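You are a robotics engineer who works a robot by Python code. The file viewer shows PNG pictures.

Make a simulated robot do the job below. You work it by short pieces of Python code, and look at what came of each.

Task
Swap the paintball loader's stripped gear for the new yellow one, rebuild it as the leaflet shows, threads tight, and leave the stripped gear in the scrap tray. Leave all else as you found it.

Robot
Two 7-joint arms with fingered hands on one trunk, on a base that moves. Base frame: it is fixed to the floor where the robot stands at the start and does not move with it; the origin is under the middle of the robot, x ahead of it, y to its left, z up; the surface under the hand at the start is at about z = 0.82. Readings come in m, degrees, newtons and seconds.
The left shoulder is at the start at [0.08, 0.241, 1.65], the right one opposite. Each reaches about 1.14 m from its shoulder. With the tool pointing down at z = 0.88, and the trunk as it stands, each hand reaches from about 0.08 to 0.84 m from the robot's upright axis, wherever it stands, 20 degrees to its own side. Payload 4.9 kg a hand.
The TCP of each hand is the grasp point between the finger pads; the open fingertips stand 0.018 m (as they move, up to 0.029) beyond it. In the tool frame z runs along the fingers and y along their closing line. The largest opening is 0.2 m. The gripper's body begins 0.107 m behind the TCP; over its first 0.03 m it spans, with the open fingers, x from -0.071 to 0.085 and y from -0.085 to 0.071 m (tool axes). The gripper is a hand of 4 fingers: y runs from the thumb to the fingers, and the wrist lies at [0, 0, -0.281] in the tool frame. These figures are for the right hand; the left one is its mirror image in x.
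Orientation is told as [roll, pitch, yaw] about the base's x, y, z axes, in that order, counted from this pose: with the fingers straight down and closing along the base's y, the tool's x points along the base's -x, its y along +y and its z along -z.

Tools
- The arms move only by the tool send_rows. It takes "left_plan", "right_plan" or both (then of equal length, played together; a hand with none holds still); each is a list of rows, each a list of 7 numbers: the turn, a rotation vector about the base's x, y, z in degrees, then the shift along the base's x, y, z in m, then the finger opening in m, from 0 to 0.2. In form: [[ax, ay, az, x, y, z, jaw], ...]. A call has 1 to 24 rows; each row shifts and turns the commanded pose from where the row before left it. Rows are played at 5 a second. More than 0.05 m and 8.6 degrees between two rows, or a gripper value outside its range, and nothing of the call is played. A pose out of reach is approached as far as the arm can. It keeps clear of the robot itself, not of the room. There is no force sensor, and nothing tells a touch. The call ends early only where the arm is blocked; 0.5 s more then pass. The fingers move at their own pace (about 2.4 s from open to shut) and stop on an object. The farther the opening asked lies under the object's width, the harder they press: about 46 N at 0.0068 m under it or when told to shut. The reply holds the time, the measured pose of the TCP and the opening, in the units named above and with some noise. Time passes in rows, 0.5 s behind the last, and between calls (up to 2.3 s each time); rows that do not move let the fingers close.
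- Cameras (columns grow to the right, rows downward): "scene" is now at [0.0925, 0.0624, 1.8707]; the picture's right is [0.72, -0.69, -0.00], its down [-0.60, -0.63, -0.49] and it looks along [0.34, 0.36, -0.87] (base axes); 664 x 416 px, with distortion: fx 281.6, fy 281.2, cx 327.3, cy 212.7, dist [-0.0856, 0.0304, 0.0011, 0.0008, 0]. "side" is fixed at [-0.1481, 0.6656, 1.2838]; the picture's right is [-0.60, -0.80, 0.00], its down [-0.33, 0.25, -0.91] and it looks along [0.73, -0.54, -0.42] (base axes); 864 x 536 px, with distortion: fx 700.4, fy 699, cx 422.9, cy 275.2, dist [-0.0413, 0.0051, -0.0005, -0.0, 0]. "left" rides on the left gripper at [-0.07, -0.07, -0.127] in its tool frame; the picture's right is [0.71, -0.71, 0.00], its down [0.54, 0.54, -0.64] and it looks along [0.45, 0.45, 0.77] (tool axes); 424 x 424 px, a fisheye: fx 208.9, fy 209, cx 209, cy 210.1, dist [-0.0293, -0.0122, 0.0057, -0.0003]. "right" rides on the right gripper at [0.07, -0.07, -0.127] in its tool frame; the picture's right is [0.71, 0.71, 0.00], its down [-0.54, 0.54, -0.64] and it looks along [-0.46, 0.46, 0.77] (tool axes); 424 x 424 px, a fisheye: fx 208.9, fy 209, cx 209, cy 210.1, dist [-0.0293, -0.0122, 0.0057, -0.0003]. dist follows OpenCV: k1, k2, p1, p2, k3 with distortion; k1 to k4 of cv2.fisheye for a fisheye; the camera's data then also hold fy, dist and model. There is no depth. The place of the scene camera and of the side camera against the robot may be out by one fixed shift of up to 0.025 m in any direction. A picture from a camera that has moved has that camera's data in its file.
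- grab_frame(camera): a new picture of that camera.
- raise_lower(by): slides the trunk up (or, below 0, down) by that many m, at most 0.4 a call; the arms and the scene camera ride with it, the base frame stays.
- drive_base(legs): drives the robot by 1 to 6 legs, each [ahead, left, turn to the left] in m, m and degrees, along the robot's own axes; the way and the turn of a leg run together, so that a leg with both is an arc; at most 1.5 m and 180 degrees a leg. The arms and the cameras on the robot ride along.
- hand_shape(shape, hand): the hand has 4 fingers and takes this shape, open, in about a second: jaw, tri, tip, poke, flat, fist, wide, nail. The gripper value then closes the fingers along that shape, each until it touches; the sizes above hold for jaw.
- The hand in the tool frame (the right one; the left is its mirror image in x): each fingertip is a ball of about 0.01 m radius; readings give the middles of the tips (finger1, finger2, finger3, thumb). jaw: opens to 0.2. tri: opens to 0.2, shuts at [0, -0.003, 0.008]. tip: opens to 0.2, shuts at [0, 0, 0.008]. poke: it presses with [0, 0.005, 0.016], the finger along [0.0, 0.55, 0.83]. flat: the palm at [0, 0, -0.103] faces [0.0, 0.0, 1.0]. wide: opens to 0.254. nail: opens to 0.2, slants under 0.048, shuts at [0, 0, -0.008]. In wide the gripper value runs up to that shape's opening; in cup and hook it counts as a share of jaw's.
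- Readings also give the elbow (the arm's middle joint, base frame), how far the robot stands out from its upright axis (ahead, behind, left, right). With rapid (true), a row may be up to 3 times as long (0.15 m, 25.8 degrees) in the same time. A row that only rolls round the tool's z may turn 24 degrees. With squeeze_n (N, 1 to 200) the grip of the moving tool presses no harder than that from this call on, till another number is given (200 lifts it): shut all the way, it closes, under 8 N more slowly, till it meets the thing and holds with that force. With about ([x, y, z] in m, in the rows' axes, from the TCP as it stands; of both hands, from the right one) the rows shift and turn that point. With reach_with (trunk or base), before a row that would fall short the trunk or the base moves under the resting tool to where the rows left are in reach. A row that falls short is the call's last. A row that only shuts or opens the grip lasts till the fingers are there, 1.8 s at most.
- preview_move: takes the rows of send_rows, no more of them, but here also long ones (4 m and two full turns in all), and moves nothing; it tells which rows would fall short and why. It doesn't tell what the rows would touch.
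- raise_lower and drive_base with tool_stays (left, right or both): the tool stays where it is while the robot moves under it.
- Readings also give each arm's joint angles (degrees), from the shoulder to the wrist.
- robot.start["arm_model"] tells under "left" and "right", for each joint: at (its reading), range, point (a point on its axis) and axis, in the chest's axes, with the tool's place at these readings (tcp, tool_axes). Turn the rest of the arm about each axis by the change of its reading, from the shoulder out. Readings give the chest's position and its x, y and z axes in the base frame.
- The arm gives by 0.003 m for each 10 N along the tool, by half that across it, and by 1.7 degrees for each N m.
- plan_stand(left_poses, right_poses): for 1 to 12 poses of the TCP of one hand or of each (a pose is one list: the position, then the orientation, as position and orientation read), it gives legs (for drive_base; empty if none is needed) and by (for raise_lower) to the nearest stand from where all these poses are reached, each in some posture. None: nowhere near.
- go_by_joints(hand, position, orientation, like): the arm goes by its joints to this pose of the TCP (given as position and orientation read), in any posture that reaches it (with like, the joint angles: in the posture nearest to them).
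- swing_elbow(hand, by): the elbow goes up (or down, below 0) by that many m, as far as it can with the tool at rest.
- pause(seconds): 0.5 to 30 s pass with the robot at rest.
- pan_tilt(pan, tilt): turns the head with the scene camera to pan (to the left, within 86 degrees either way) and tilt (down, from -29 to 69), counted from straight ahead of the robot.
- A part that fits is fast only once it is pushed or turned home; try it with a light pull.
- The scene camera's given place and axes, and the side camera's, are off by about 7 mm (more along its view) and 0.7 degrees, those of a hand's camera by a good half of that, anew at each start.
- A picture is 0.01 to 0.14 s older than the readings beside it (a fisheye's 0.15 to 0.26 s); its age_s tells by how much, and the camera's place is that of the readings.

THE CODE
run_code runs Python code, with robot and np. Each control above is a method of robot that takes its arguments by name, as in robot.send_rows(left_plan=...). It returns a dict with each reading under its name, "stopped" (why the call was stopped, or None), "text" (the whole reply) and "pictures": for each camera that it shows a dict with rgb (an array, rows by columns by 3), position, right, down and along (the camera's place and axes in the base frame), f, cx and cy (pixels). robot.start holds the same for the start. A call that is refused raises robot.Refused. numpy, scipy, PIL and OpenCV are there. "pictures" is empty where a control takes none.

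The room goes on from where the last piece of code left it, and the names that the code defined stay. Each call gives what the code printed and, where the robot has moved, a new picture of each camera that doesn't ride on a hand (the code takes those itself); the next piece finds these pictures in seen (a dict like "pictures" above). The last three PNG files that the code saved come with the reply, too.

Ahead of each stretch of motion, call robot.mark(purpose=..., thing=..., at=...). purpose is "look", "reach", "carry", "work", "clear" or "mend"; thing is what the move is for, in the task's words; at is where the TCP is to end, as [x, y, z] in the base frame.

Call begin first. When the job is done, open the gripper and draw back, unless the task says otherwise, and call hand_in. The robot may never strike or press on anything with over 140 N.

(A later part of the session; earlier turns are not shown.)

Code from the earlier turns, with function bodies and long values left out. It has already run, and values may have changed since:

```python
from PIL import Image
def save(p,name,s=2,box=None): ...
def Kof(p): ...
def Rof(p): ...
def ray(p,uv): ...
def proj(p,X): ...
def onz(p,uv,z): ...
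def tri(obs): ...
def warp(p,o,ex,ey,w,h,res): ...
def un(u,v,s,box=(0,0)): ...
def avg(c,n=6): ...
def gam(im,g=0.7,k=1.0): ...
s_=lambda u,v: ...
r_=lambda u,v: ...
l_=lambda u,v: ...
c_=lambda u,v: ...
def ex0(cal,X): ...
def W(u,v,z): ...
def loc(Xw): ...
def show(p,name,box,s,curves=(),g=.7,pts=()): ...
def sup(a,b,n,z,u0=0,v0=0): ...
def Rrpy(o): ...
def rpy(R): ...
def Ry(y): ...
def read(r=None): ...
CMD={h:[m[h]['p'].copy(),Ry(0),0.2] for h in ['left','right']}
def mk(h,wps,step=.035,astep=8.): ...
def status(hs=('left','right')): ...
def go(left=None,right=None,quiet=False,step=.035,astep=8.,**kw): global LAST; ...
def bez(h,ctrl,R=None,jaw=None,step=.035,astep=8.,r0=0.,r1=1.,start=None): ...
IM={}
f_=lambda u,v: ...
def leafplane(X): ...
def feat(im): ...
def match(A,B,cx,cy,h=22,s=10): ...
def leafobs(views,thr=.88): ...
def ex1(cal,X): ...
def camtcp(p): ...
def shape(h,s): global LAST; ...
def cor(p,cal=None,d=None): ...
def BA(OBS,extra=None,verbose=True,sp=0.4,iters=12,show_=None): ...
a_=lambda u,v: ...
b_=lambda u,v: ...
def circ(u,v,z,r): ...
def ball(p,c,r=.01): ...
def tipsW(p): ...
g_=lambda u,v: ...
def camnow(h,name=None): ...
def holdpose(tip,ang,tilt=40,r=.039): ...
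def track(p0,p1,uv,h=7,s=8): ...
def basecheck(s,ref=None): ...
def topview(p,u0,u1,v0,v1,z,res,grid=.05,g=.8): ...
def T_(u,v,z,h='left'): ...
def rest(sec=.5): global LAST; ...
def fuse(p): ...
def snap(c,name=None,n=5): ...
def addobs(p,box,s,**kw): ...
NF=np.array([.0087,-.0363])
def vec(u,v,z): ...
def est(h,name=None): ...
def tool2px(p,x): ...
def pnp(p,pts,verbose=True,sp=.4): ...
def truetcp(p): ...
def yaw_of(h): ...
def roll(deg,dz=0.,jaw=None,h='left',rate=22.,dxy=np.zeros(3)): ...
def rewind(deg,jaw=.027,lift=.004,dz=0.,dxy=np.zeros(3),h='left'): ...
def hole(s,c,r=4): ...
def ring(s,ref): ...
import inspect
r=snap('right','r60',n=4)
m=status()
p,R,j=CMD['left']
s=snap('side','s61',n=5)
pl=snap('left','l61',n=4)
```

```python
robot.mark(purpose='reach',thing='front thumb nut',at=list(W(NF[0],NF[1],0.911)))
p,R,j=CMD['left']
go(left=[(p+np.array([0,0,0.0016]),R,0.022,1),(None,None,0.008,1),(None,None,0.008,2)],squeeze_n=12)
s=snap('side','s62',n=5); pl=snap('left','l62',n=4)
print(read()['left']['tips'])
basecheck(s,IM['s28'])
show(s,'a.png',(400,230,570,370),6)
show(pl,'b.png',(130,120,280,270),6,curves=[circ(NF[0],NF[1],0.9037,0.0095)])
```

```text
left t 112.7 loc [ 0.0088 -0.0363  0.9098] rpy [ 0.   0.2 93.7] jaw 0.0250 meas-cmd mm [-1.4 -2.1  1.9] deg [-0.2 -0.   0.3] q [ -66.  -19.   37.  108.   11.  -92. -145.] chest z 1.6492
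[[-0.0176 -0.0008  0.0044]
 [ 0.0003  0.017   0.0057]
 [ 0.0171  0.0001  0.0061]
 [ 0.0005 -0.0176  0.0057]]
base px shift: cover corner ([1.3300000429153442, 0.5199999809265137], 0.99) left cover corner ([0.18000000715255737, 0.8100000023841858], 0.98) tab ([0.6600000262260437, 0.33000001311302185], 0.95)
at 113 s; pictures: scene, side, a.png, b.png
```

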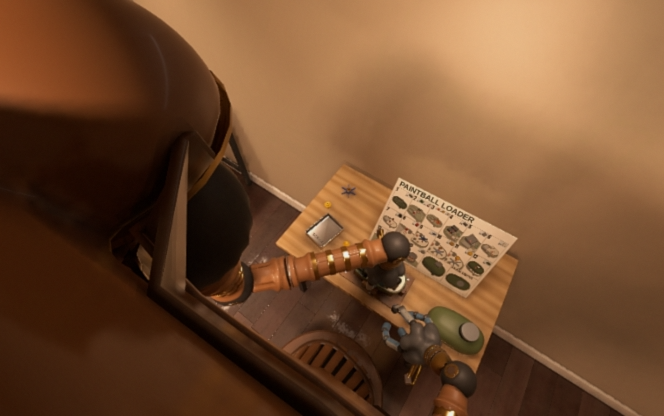

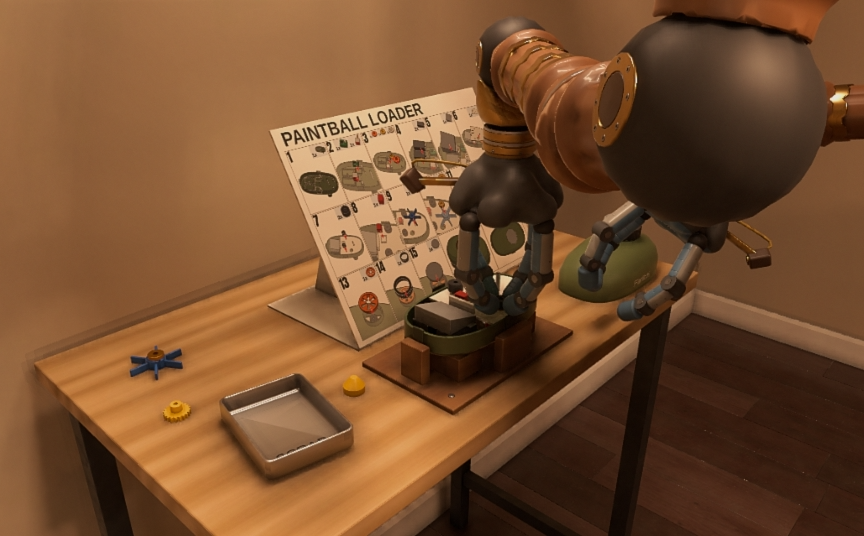

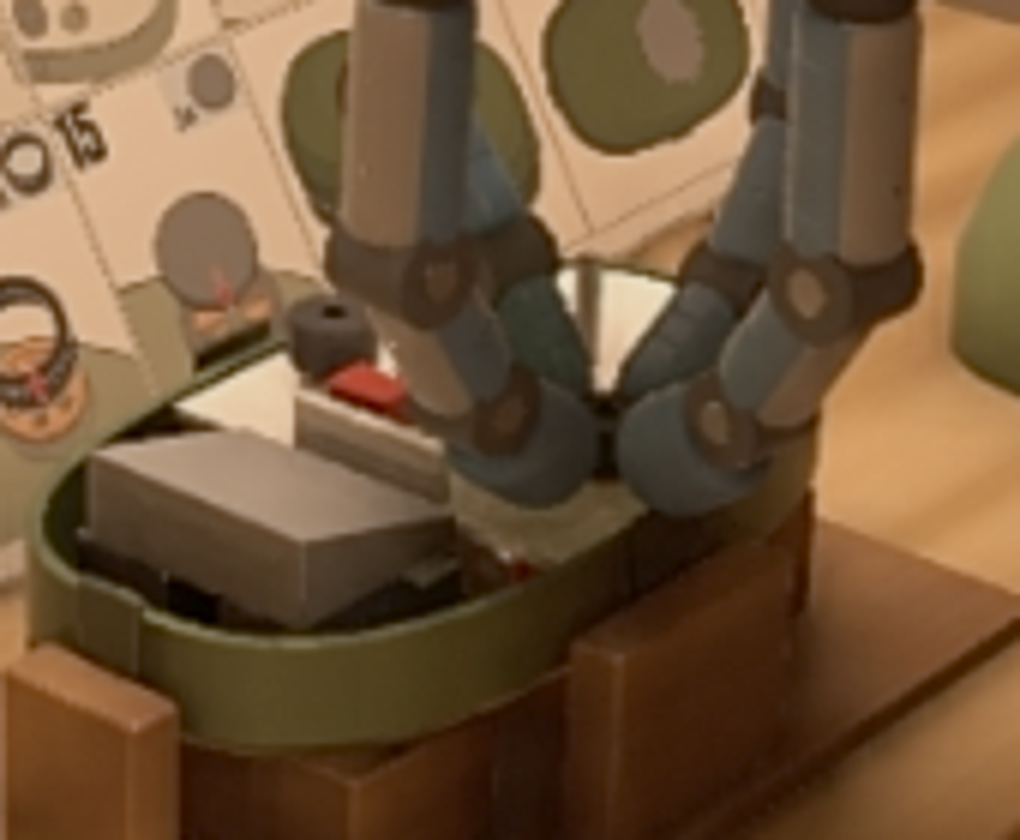

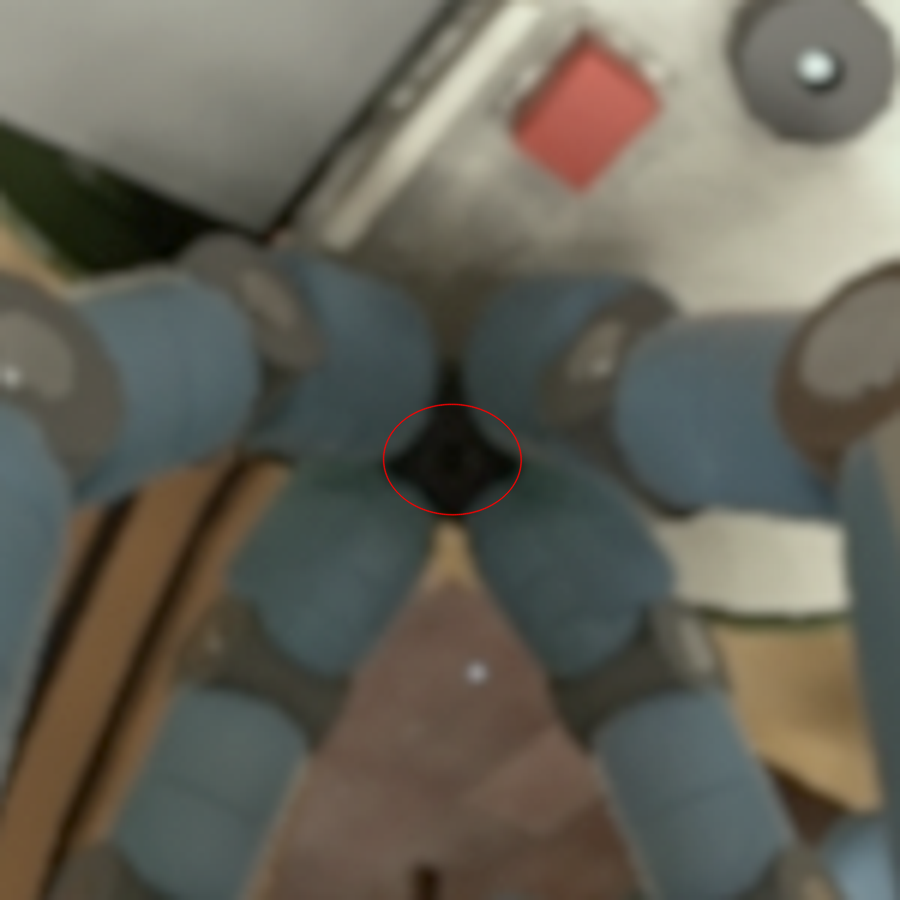

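```python
robot.mark(purpose='work',thing='front thumb nut',at=list(W(NF[0],NF[1],0.911)))
go(left=roll(305,dz=0.0006,rate=23.5)+[(None,None,None,1)])
s=snap('side','s63',n=5); pl=snap('left','l63',n=4)
print(read()['left']['tips'])
basecheck(s,IM['s28'])
show(s,'a.png',(400,230,570,370),6)
show(pl,'b.png',(130,120,280,270),6,curves=[circ(NF[0],NF[1],0.9043,0.0095)])
```

```text
left t 115.9 loc [ 0.0092 -0.0367  0.9105] rpy [-0.1  0.3 38.7] jaw 0.0250 meas-cmd mm [-1.7 -2.6  2. ] deg [-0.3  0.2  0.3] q [-12. -14.  -3. 107.  -1. -94. 144.] chest z 1.6494
[[-0.0176 -0.0008  0.0044]
 [ 0.0001  0.0168  0.0056]
 [ 0.0171  0.0001  0.0061]
 [-0.0005 -0.0173  0.0047]]
base px shift: cover corner ([2.25, 0.7900000214576721], 0.98) left cover corner ([0.7599999904632568, 1.159999966621399], 0.96) tab ([1.809999942779541, 0.3100000023841858], 0.94)
at 116 s; pictures: scene, side, a.png, b.png
```

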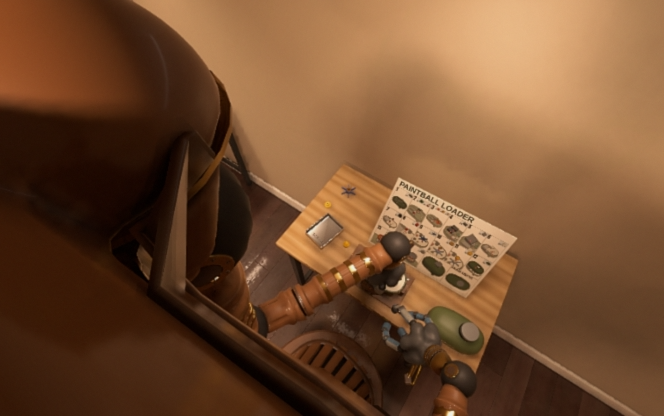

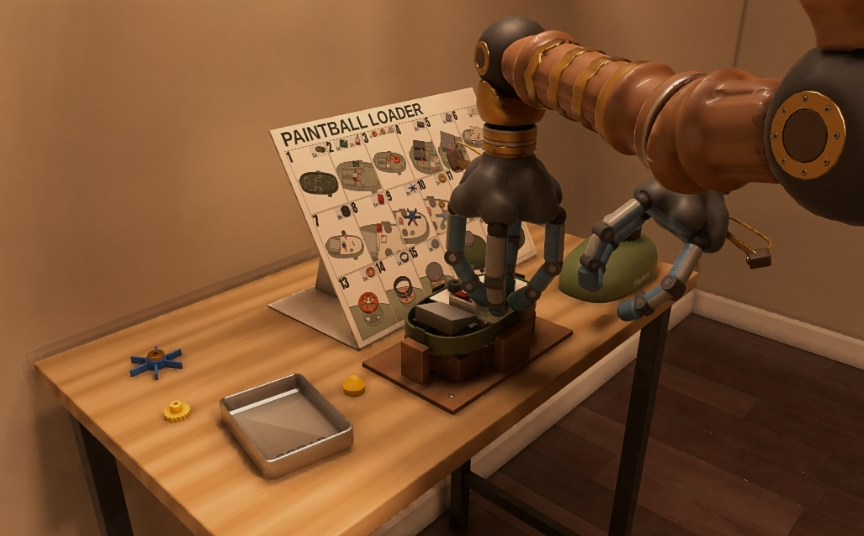

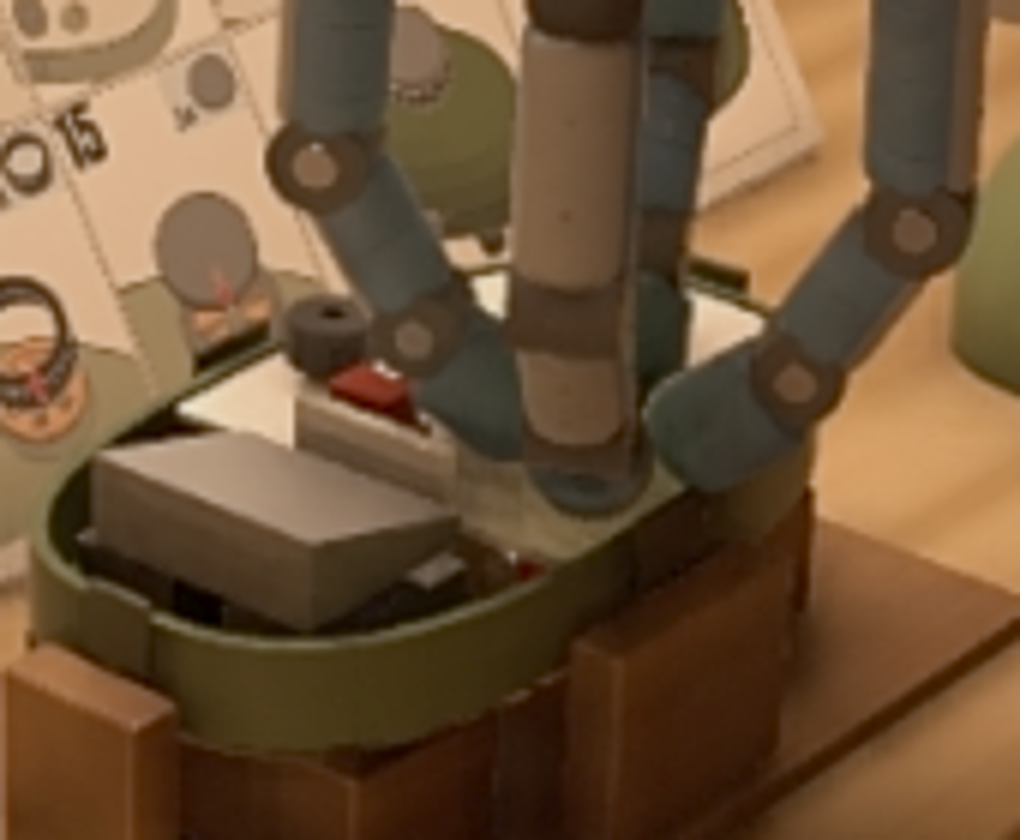

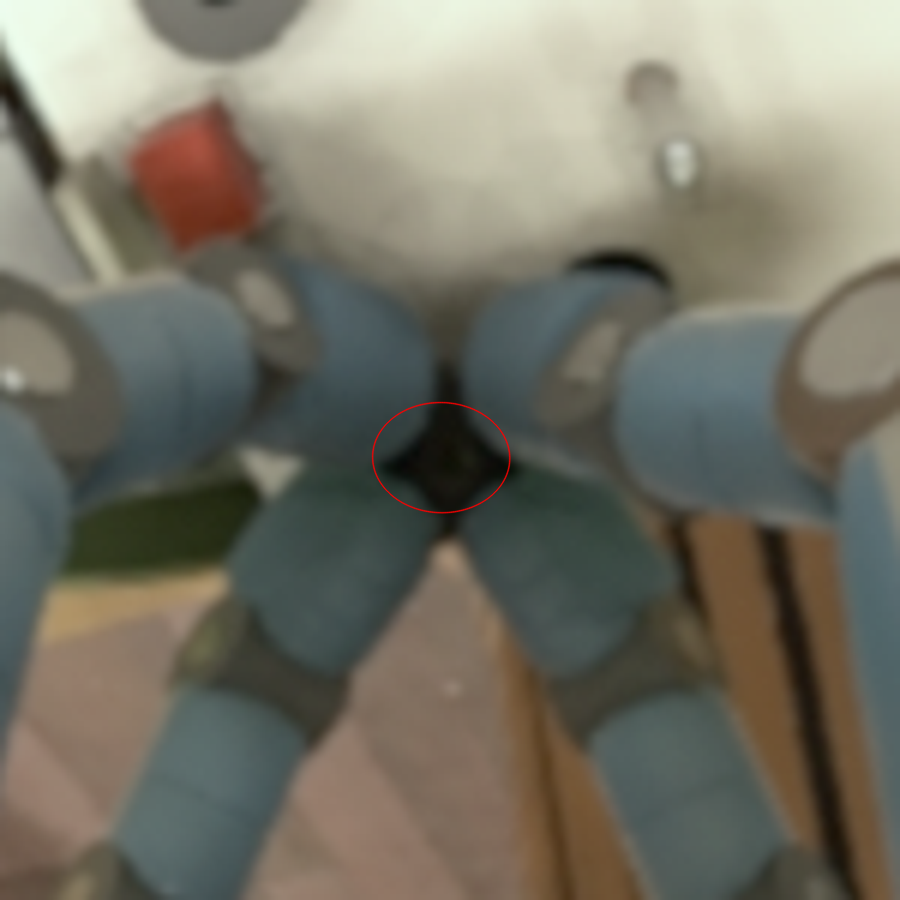

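```python
p,R,j=CMD['left']
go(left=[(p+np.array([0,0,0.0028]),R,None,1)])
s=snap('side','s64',n=5); pl=snap('left','l64',n=4)
print(read()['left']['tips'])
basecheck(s,IM['s63'])
print('finger',track(IM['s63'],s,(532,294)))
show(s,'a.png',(400,230,570,370),6)
```

```text
left t 116.4 loc [ 0.0085 -0.0348  0.9118] rpy [-0.   0.2 38.3] jaw 0.0251 meas-cmd mm [ 0.1 -1.5  0.5] deg [-0.1  0.2 -0.1] q [-12. -14.  -3. 108.  -1. -94. 143.] chest z 1.6493
[[-0.0176 -0.0008  0.0044]
 [ 0.0001  0.0168  0.0056]
 [ 0.0171  0.0001  0.0061]
 [-0.0005 -0.0173  0.0047]]
base px shift: cover corner ([-0.9200000166893005, -0.47999998927116394], 0.99) left cover corner ([-0.38999998569488525, -0.019999999552965164], 0.99) tab ([-0.3100000023841858, -0.49000000953674316], 0.97)
finger ([-0.28999999165534973, -0.9599999785423279], 0.97)
at 116 s; pictures: scene, side, a.png
```

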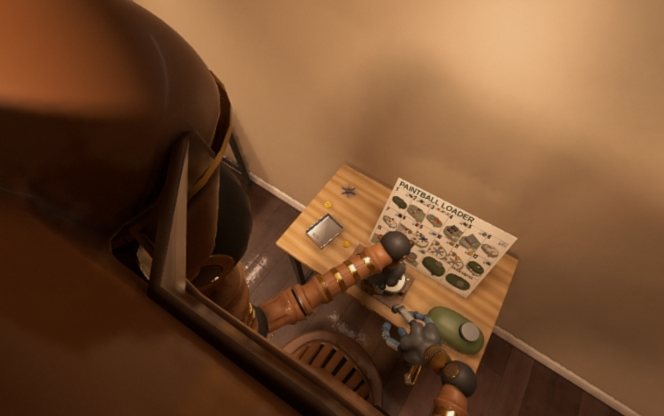

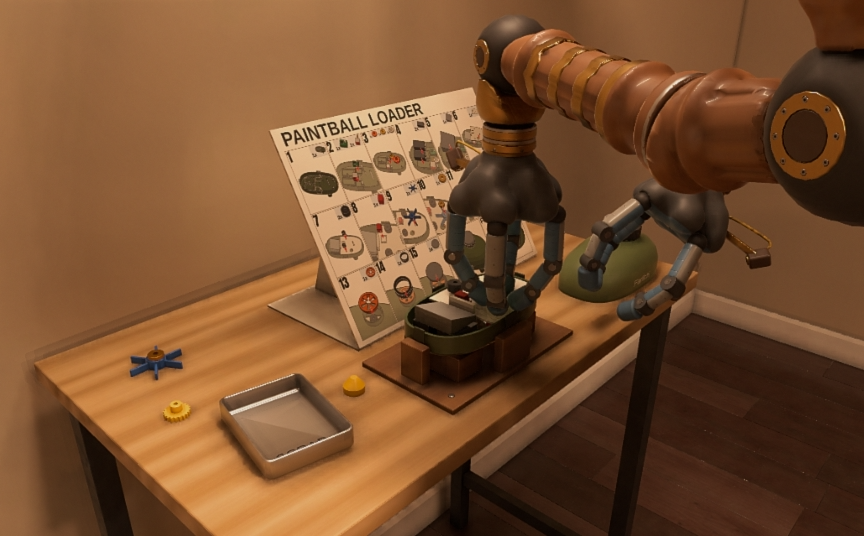

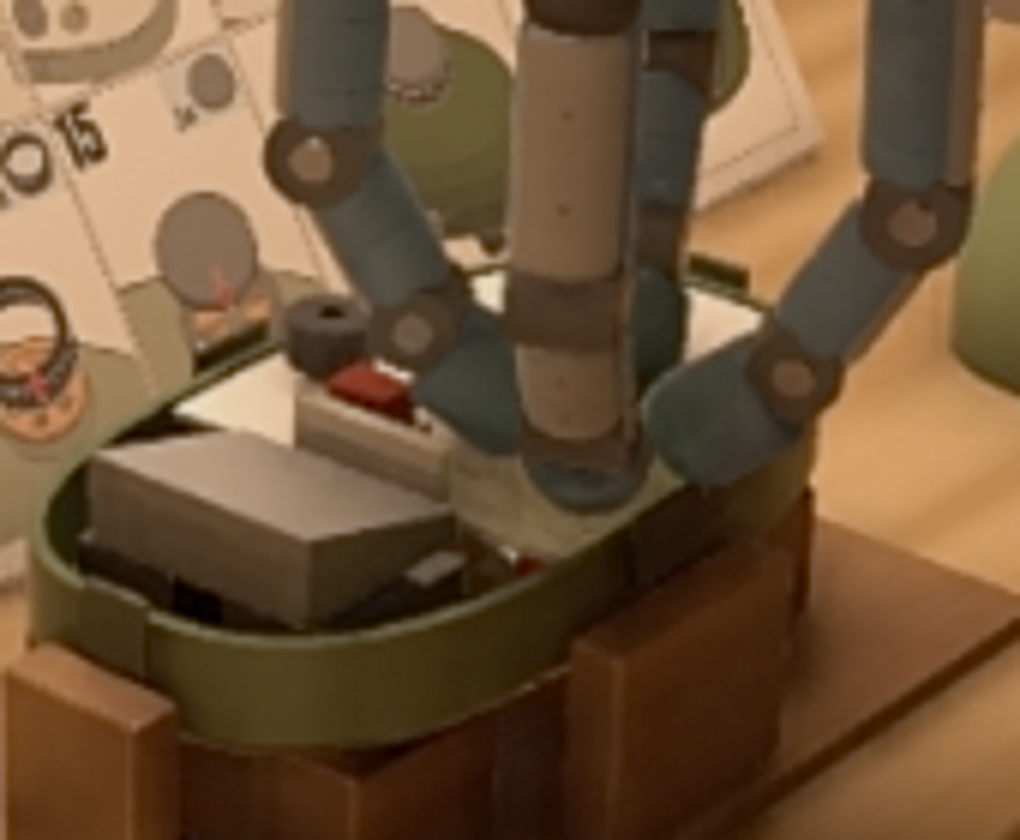

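```python
p,R,j=CMD['left']
go(left=[(p+np.array([0,0,0.003]),R,None,1)])
s=snap('side','s65',n=5); pl=snap('left','l65',n=4)
print(read()['left']['tips'])
basecheck(s,IM['s64'])
print('finger',track(IM['s64'],s,(532,293)))
show(s,'a.png',(400,230,570,370),6)
```

```text
left t 117.1 loc [ 0.0091 -0.0366  0.9136] rpy [-0.   0.2 38.3] jaw 0.0251 meas-cmd mm [-1.6 -2.4 -0.7] deg [-0.1  0.2 -0.1] q [-12. -14.  -3. 108.  -1. -94. 143.] chest z 1.6494
[[-0.0176 -0.0008  0.0044]
 [ 0.0002  0.0167  0.0062]
 [ 0.0171  0.0001  0.0061]
 [-0.0005 -0.0173  0.0047]]
base px shift: cover corner ([-0.49000000953674316, -1.090000033378601], 1.0) left cover corner ([0.1899999976158142, -0.03999999910593033], 0.98) tab ([0.15000000596046448, -1.3600000143051147], 0.97)
finger ([0.03999999910593033, -1.9700000286102295], 0.96)
at 117 s; pictures: scene, side, a.png
```

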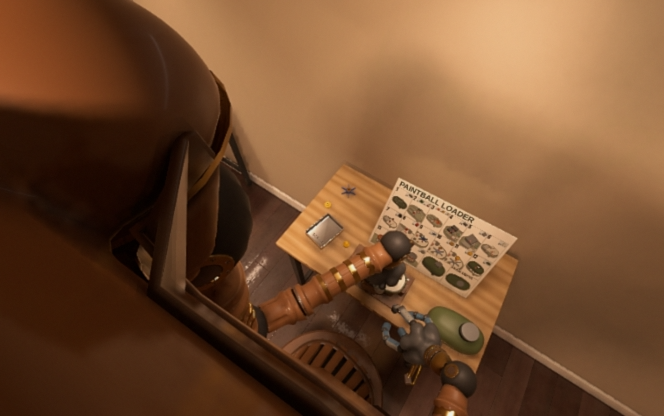

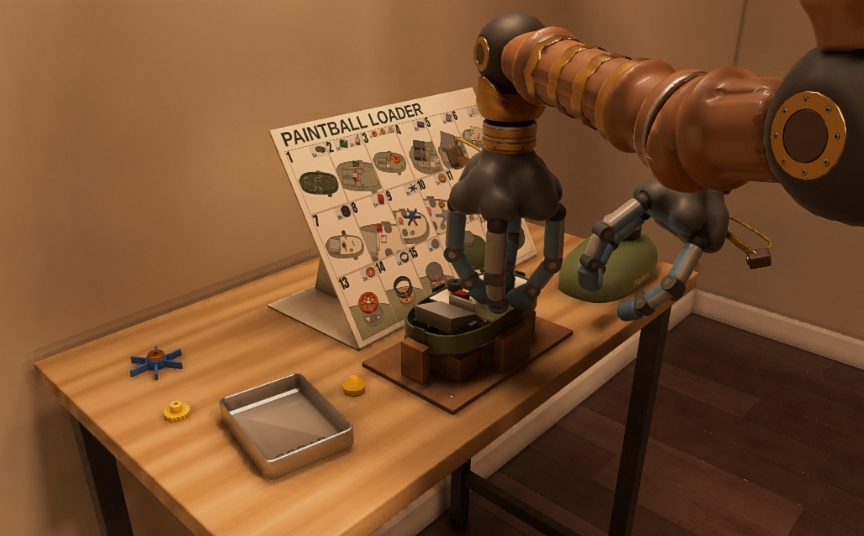

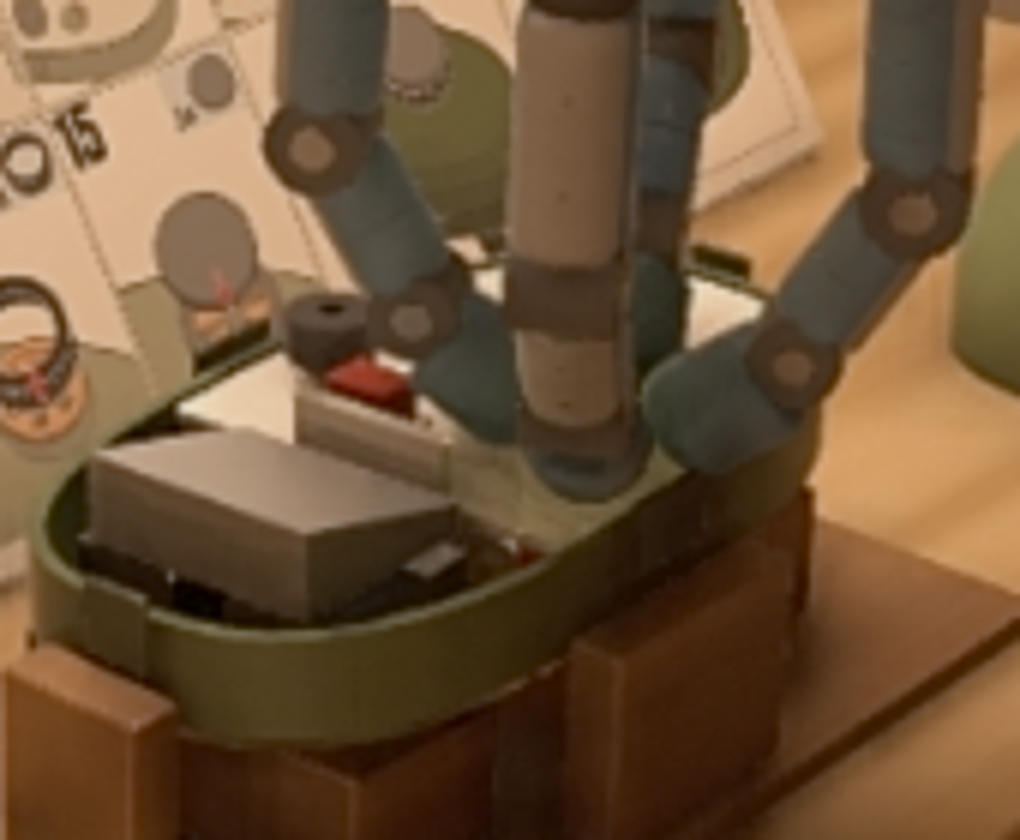

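```python
robot.mark(purpose='work',thing='front thumb nut',at=list(W(NF[0],NF[1],0.912)))
p,R,j=CMD['left']
print(loc(p))
go(left=[(p+np.array([0,0,-0.003]),R,None,1)]+[],quiet=True) if False else None
CMD_=CMD['left']
p1=p+np.array([0,0,-0.003])
CMD['left']=[p1,R,j]; w=rewind(-305,jaw=0.027,lift=0.003,dz=-0.001); CMD['left']=CMD_
go(left=[(p1,R,None,1)]+w)
s=snap('side','s66',n=5); pl=snap('left','l66',n=4)
print(read()['left']['tips'])
basecheck(s,IM['s28'])
print(hole(s,(501,297)),hole(s,(456.2,281.5)))
show(s,'a.png',(400,230,570,370),6)
show(pl,'b.png',(130,120,280,270),6,curves=[circ(NF[0],NF[1],0.9043,0.0095)])
```

```text
[ 0.007  -0.0346  0.9143]
left t 121.0 loc [ 0.0097 -0.0372  0.9131] rpy [ 0.4 -0.1 93.3] jaw 0.0278 meas-cmd mm [-2.1 -3.2  2.8] deg [ 0.1  0.4 -0.1] q [ -66.  -18.   37.  108.   11.  -93. -146.] chest z 1.6496
[[-0.0228 -0.0001  0.0075]
 [-0.0005  0.0216  0.0063]
 [ 0.0232 -0.0003  0.0073]
 [ 0.0005 -0.0238  0.008 ]]
base px shift: cover corner ([2.140000104904175, 0.8700000047683716], 0.99) left cover corner ([0.25999999046325684, 1.1799999475479126], 0.96) tab ([1.0199999809265137, 0.5600000023841858], 0.9)
[500.5388 297.3755] [454.8834 281.703 ]
at 121 s; pictures: scene, side, a.png, b.png
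```

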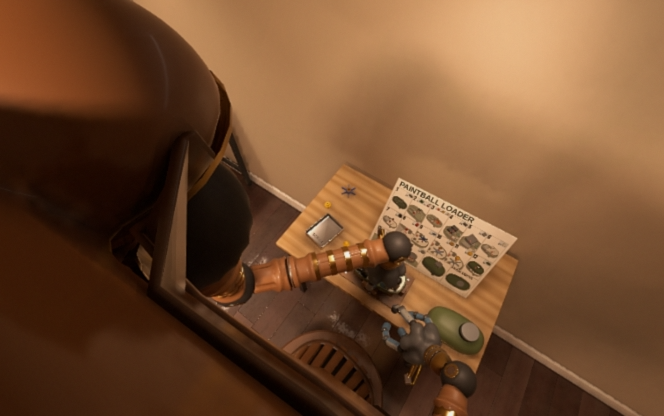

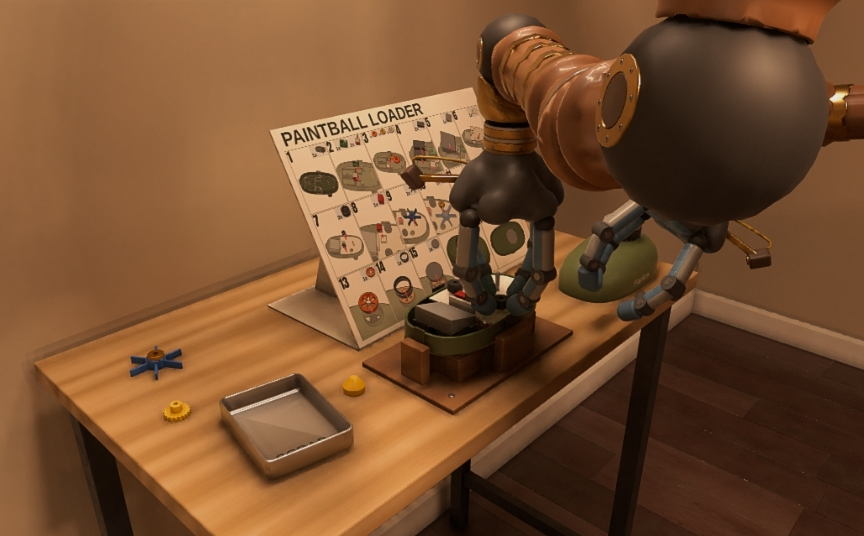

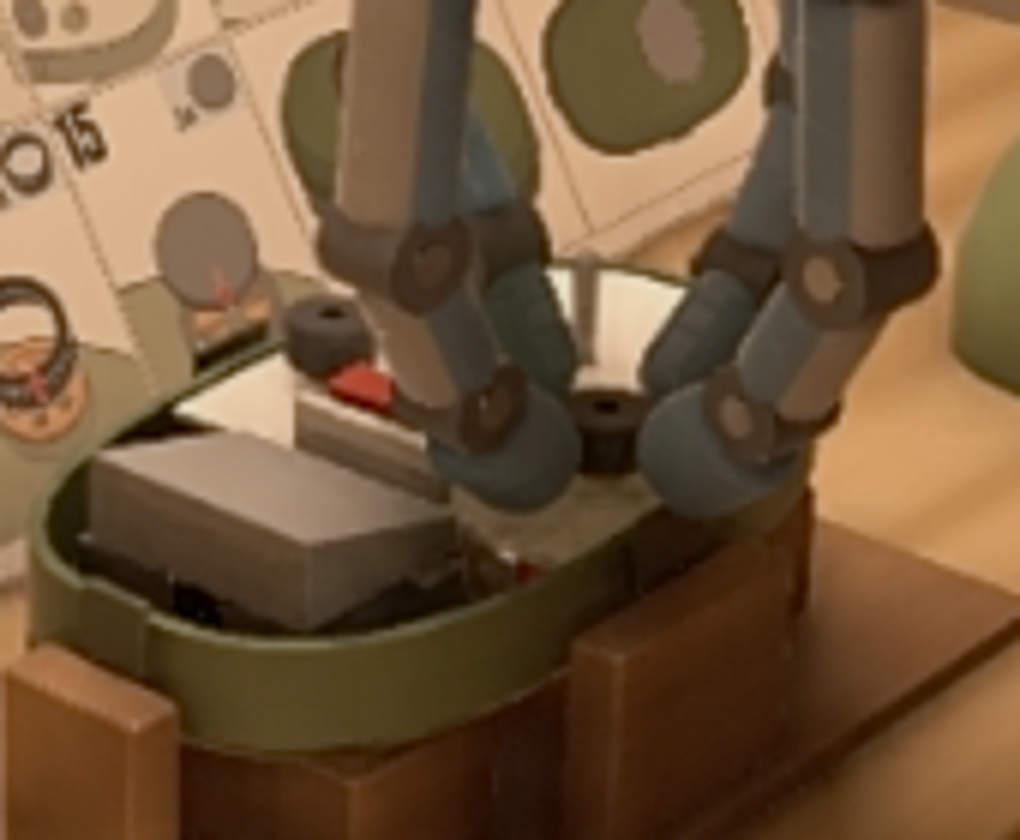

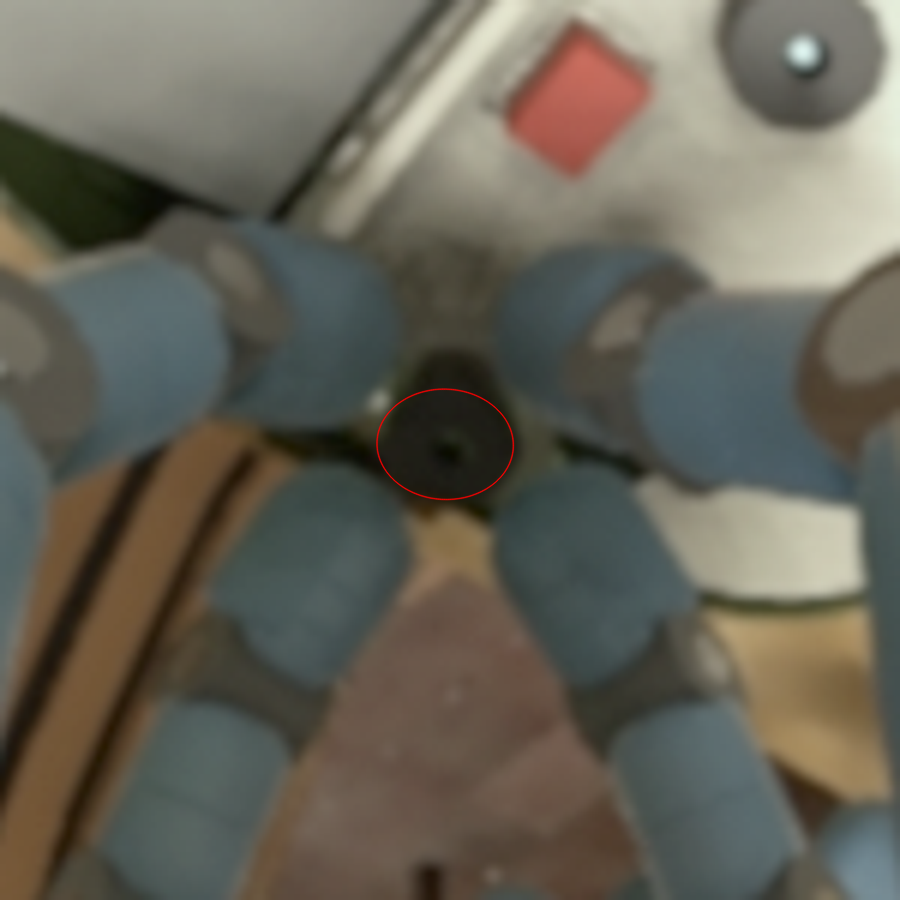

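```python
def stroke(deg=305,z0=-0.0016,up=0.003,test=0.0028,sq=12,tag='x'):
    p,R,j=CMD['left']; p1=p+np.array([0,0,z0])
    go(left=[(p1,R,0.022,1),(None,None,0.008,1),(None,None,0.008,1)],squeeze_n=sq,quiet=True)
    t=read()['left']['tips']; print('tips r',np.linalg.norm(t[:,:2],axis=1).round(4),'z',t[:,2])
    go(left=roll(deg,dz=up,rate=23.5),quiet=True)
    s0=snap('side',tag+'a',n=5); t=read()['left']['tips']; print('tips r',np.linalg.norm(t[:,:2],axis=1).round(4),'z',t[:,2]); status(['left'])
    if test:
        p,R,j=CMD['left']; go(left=[(p+np.array([0,0,test]),R,None,1)])
        s=snap('side',tag+'b',n=5); basecheck(s,s0); print('finger',track(s0,s,(532,293)))
        return s
    return s0
s=stroke(tag='s67',up=0.0032,test=0.003)
show(s,'a.png',(400,230,570,370),6)
```

```text
tips r [0.0177 0.0172 0.0176 0.0173] z [0.0051 0.0047 0.0054 0.0066]
tips r [0.0169 0.0172 0.0172 0.0172] z [0.0058 0.0047 0.0061 0.006 ]
left t 125.9 loc [ 0.0076 -0.0362  0.913 ] rpy [-0.   0.2 38.3] jaw 0.0251 meas-cmd mm [-1.5 -0.9  1.1] deg [-0.1  0.2 -0.1] q [-12. -14.  -3. 108.  -1. -94. 143.] chest z 1.6492
left t 126.3 loc [ 0.0087 -0.0351  0.9149] rpy [-0.   0.2 38.3] jaw 0.0250 meas-cmd mm [-0.2 -1.8  0. ] deg [-0.1  0.2 -0.1] q [-12. -14.  -3. 108.  -1. -95. 143.] chest z 1.6491
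base px shift: cover corner ([-1.6399999856948853, -1.399999976158142], 0.99) left cover corner ([-0.12999999523162842, -0.3799999952316284], 0.97) tab ([-0.49000000953674316, -1.409999966621399], 0.98)
finger ([-0.019999999552965164, -2.1500000953674316], 0.96)
at 126 s; pictures: scene, side, a.png
```

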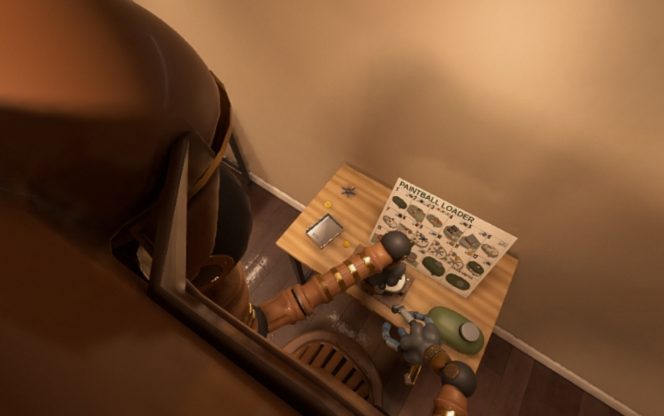

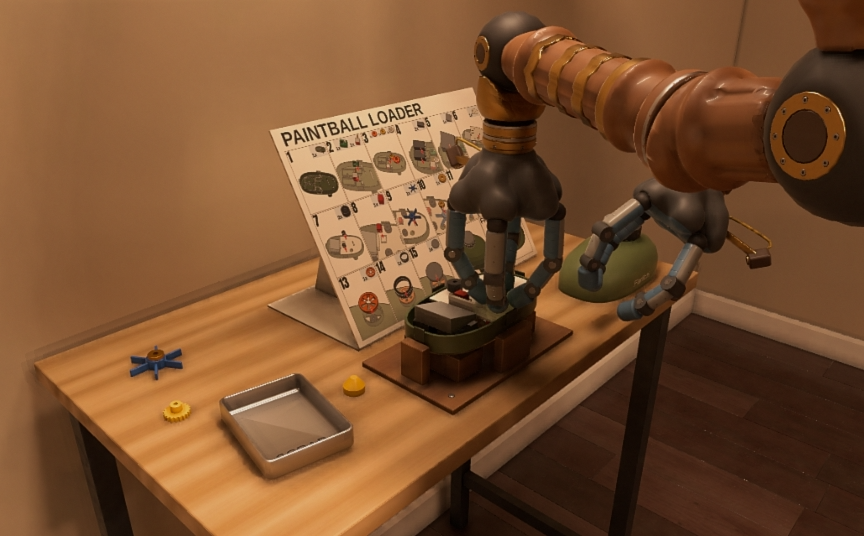

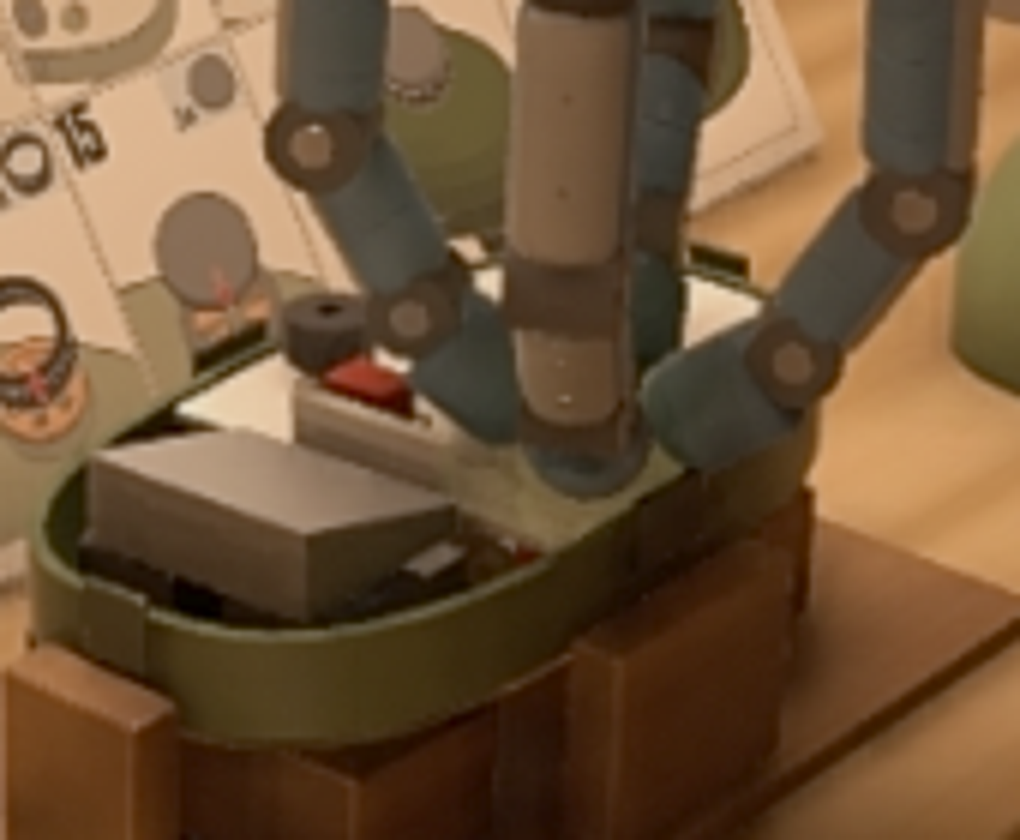

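```python
def back(deg=-305,down=0.003,dz=-0.001,lift=0.003,jaw=0.027,dxy=np.zeros(3)):
    C=CMD['left']; p,R,j=C; p1=p+np.array([0,0,-down])
    CMD['left']=[p1,R,j]; w=rewind(deg,jaw=jaw,lift=lift,dz=dz,dxy=dxy); CMD['left']=C
    return go(left=([(p1,R,None,1)] if down else [])+w)
back(dz=-0.0008)
s=snap('side','s68',n=6); pl=snap('left','l68',n=4)
print(read()['left']['tips'])
basecheck(s,IM['s66'])
print(hole(s,(501,296.5)),hole(s,(455.2,281.5)),'before',hole(IM['s66'],(501,297)),hole(IM['s66'],(455.2,281.5)))
a=show(IM['s66'],None,(480,280,530,320),12); b=show(s,None,(480,280,530,320),12); Image.fromarray(np.hstack([a,b])).save('a.png')
show(pl,'b.png',(130,120,280,270),6,curves=[circ(NF[0],NF[1],0.9055,0.0095)])
```

```text
left t 130.3 loc [ 0.0081 -0.0356  0.913 ] rpy [ 0.3  0.1 93.3] jaw 0.0268 meas-cmd mm [-0.8 -1.3  1.9] deg [-0.1  0.3 -0.1] q [ -65.  -18.   37.  108.   11.  -93. -146.] chest z 1.6487
[[-0.0211  0.0002  0.0072]
 [ 0.0002  0.0205  0.0062]
 [ 0.0206  0.0004  0.0071]
 [-0.0002 -0.0199  0.0072]]
base px shift: cover corner ([-0.11999999731779099, 0.25999999046325684], 1.0) left cover corner ([0.07000000029802322, 0.20000000298023224], 0.99) tab ([0.10999999940395355, 0.11999999731779099], 0.96)
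[501.2182 297.1318] [455.2596 282.1692] before [500.5388 297.3755] [454.8834 281.703 ]
at 130 s; pictures: scene, side, a.png, b.png
```

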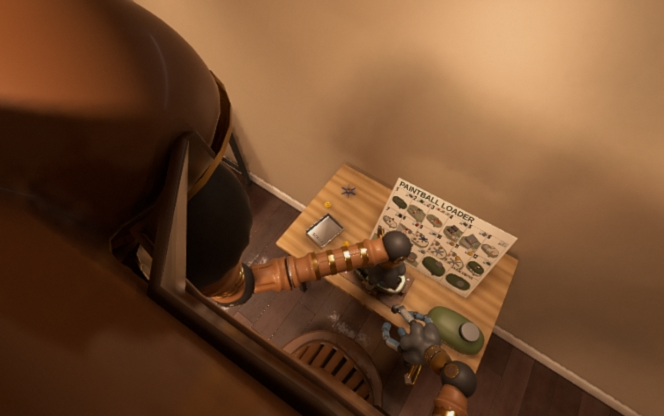

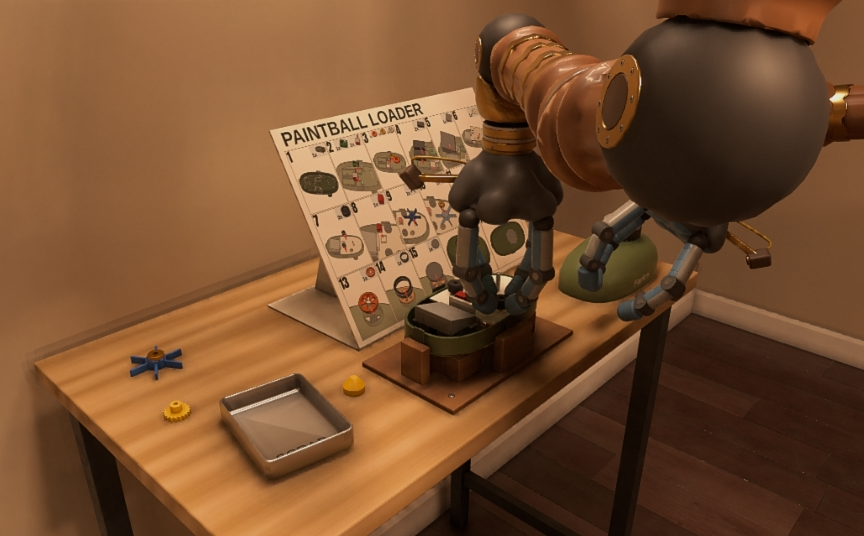

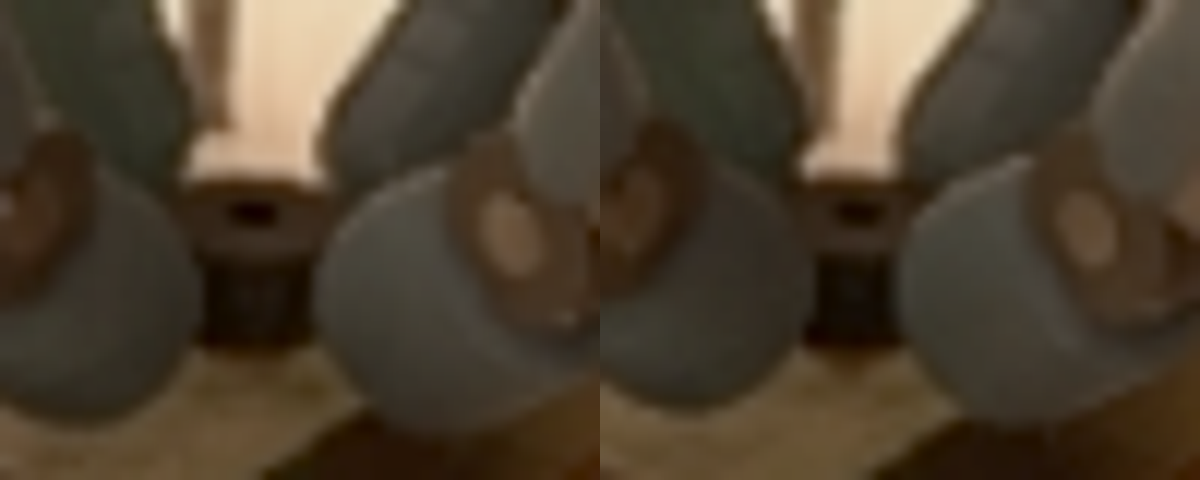

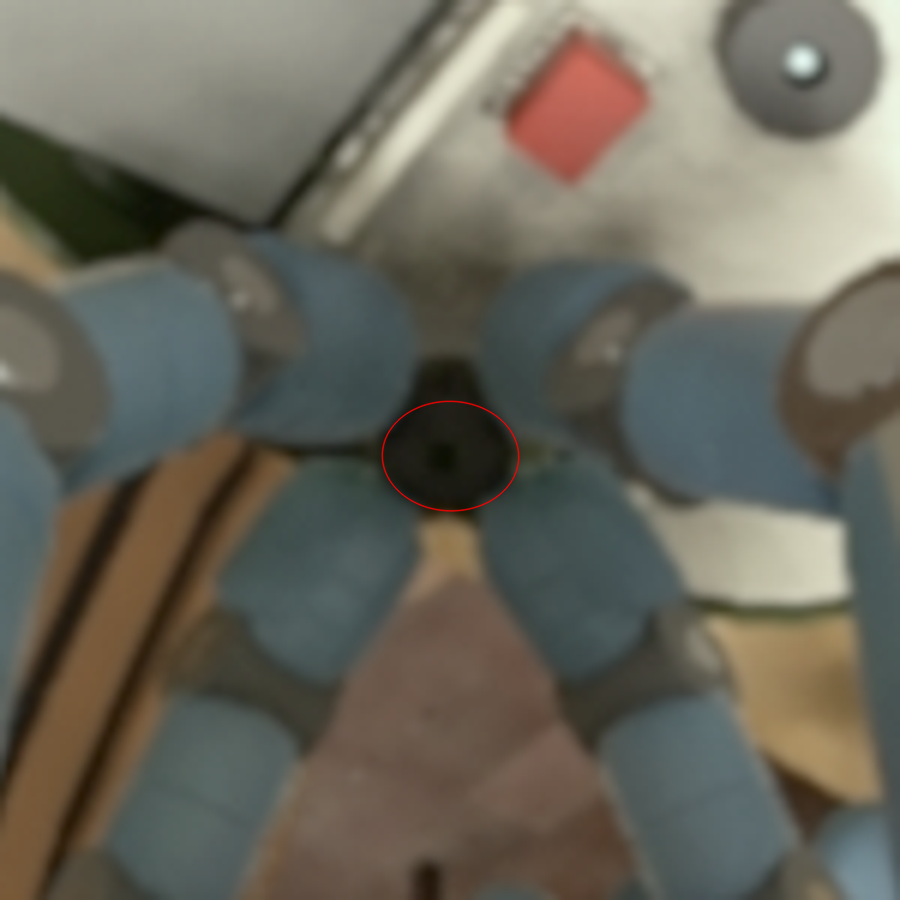

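```python
def stroke(deg=305,z0=-0.0016,up=0.003,test=0.0028,sq=12,tag='x'):
    p,R,j=CMD['left']; p1=p+np.array([0,0,z0])
    go(left=[(p1,R,0.020,1),(None,None,0.008,1),(None,None,0.008,1)],squeeze_n=sq,quiet=True)
    t=read()['left']['tips']; r=np.linalg.norm(t[:,:2],axis=1); print('tips r',r.round(4),'z',t[:,2])
    if r.mean()<0.0145 or r.mean()>0.0195: raise RuntimeError('odd grip')
    go(left=roll(deg,dz=up,rate=23.5),quiet=True)
    s0=snap('side',tag+'a',n=5); t=read()['left']['tips']; print('tips r',np.linalg.norm(t[:,:2],axis=1).round(4),'z',t[:,2]); status(['left'])
    if test:
        p,R,j=CMD['left']; go(left=[(p+np.array([0,0,test]),R,None,1)])
        s=snap('side',tag+'b',n=5); basecheck(s,s0)
        return s,track(s0,s,(473,321))[0][1]
    return s0,None
NSTROKE_F=[305,305]
s,dy=stroke(tag='s69',z0=-0.0018,up=0.0032,test=0.003); NSTROKE_F.append(305)
if dy<-0.7:
    back(dz=-0.0008,jaw=0.032)
    s=snap('side','s70',n=6); print(hole(s,(501,296.5)),hole(s,(455.2,281.5))); basecheck(s,IM['s66'])
    s,dy=stroke(tag='s71',z0=-0.0018,up=0.0032,test=0.003); NSTROKE_F.append(305)
print(dy)
show(s,'a.png',(400,230,570,370),6)
```

```text
tips r [0.0169 0.0171 0.0181 0.0177] z [0.0061 0.0061 0.0063 0.0064]
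tips r [0.0176 0.0168 0.0181 0.0168] z [0.0065 0.0058 0.0063 0.0061]
left t 135.1 loc [ 0.0086 -0.0356  0.9138] rpy [-0.1  0.1 38.8] jaw 0.0240 meas-cmd mm [-0.7 -1.8  1.3] deg [-0.1  0.   0.4] q [-11. -14.  -4. 108.  -1. -94. 143.] chest z 1.6498
left t 135.6 loc [ 0.0082 -0.0373  0.9178] rpy [-0.1  0.3 38.4] jaw 0.0240 meas-cmd mm [-2.5 -1.7  2.3] deg [-0.3  0.2 -0. ] q [-11. -14.  -4. 108.  -1. -95. 143.] chest z 1.6498
base px shift: cover corner ([0.009999999776482582, -0.0], 1.0) left cover corner ([0.0, 0.009999999776482582], 1.0) tab ([0.009999999776482582, -0.009999999776482582], 1.0)
-0.009999999776482582
at 136 s; pictures: scene, side, a.png
```

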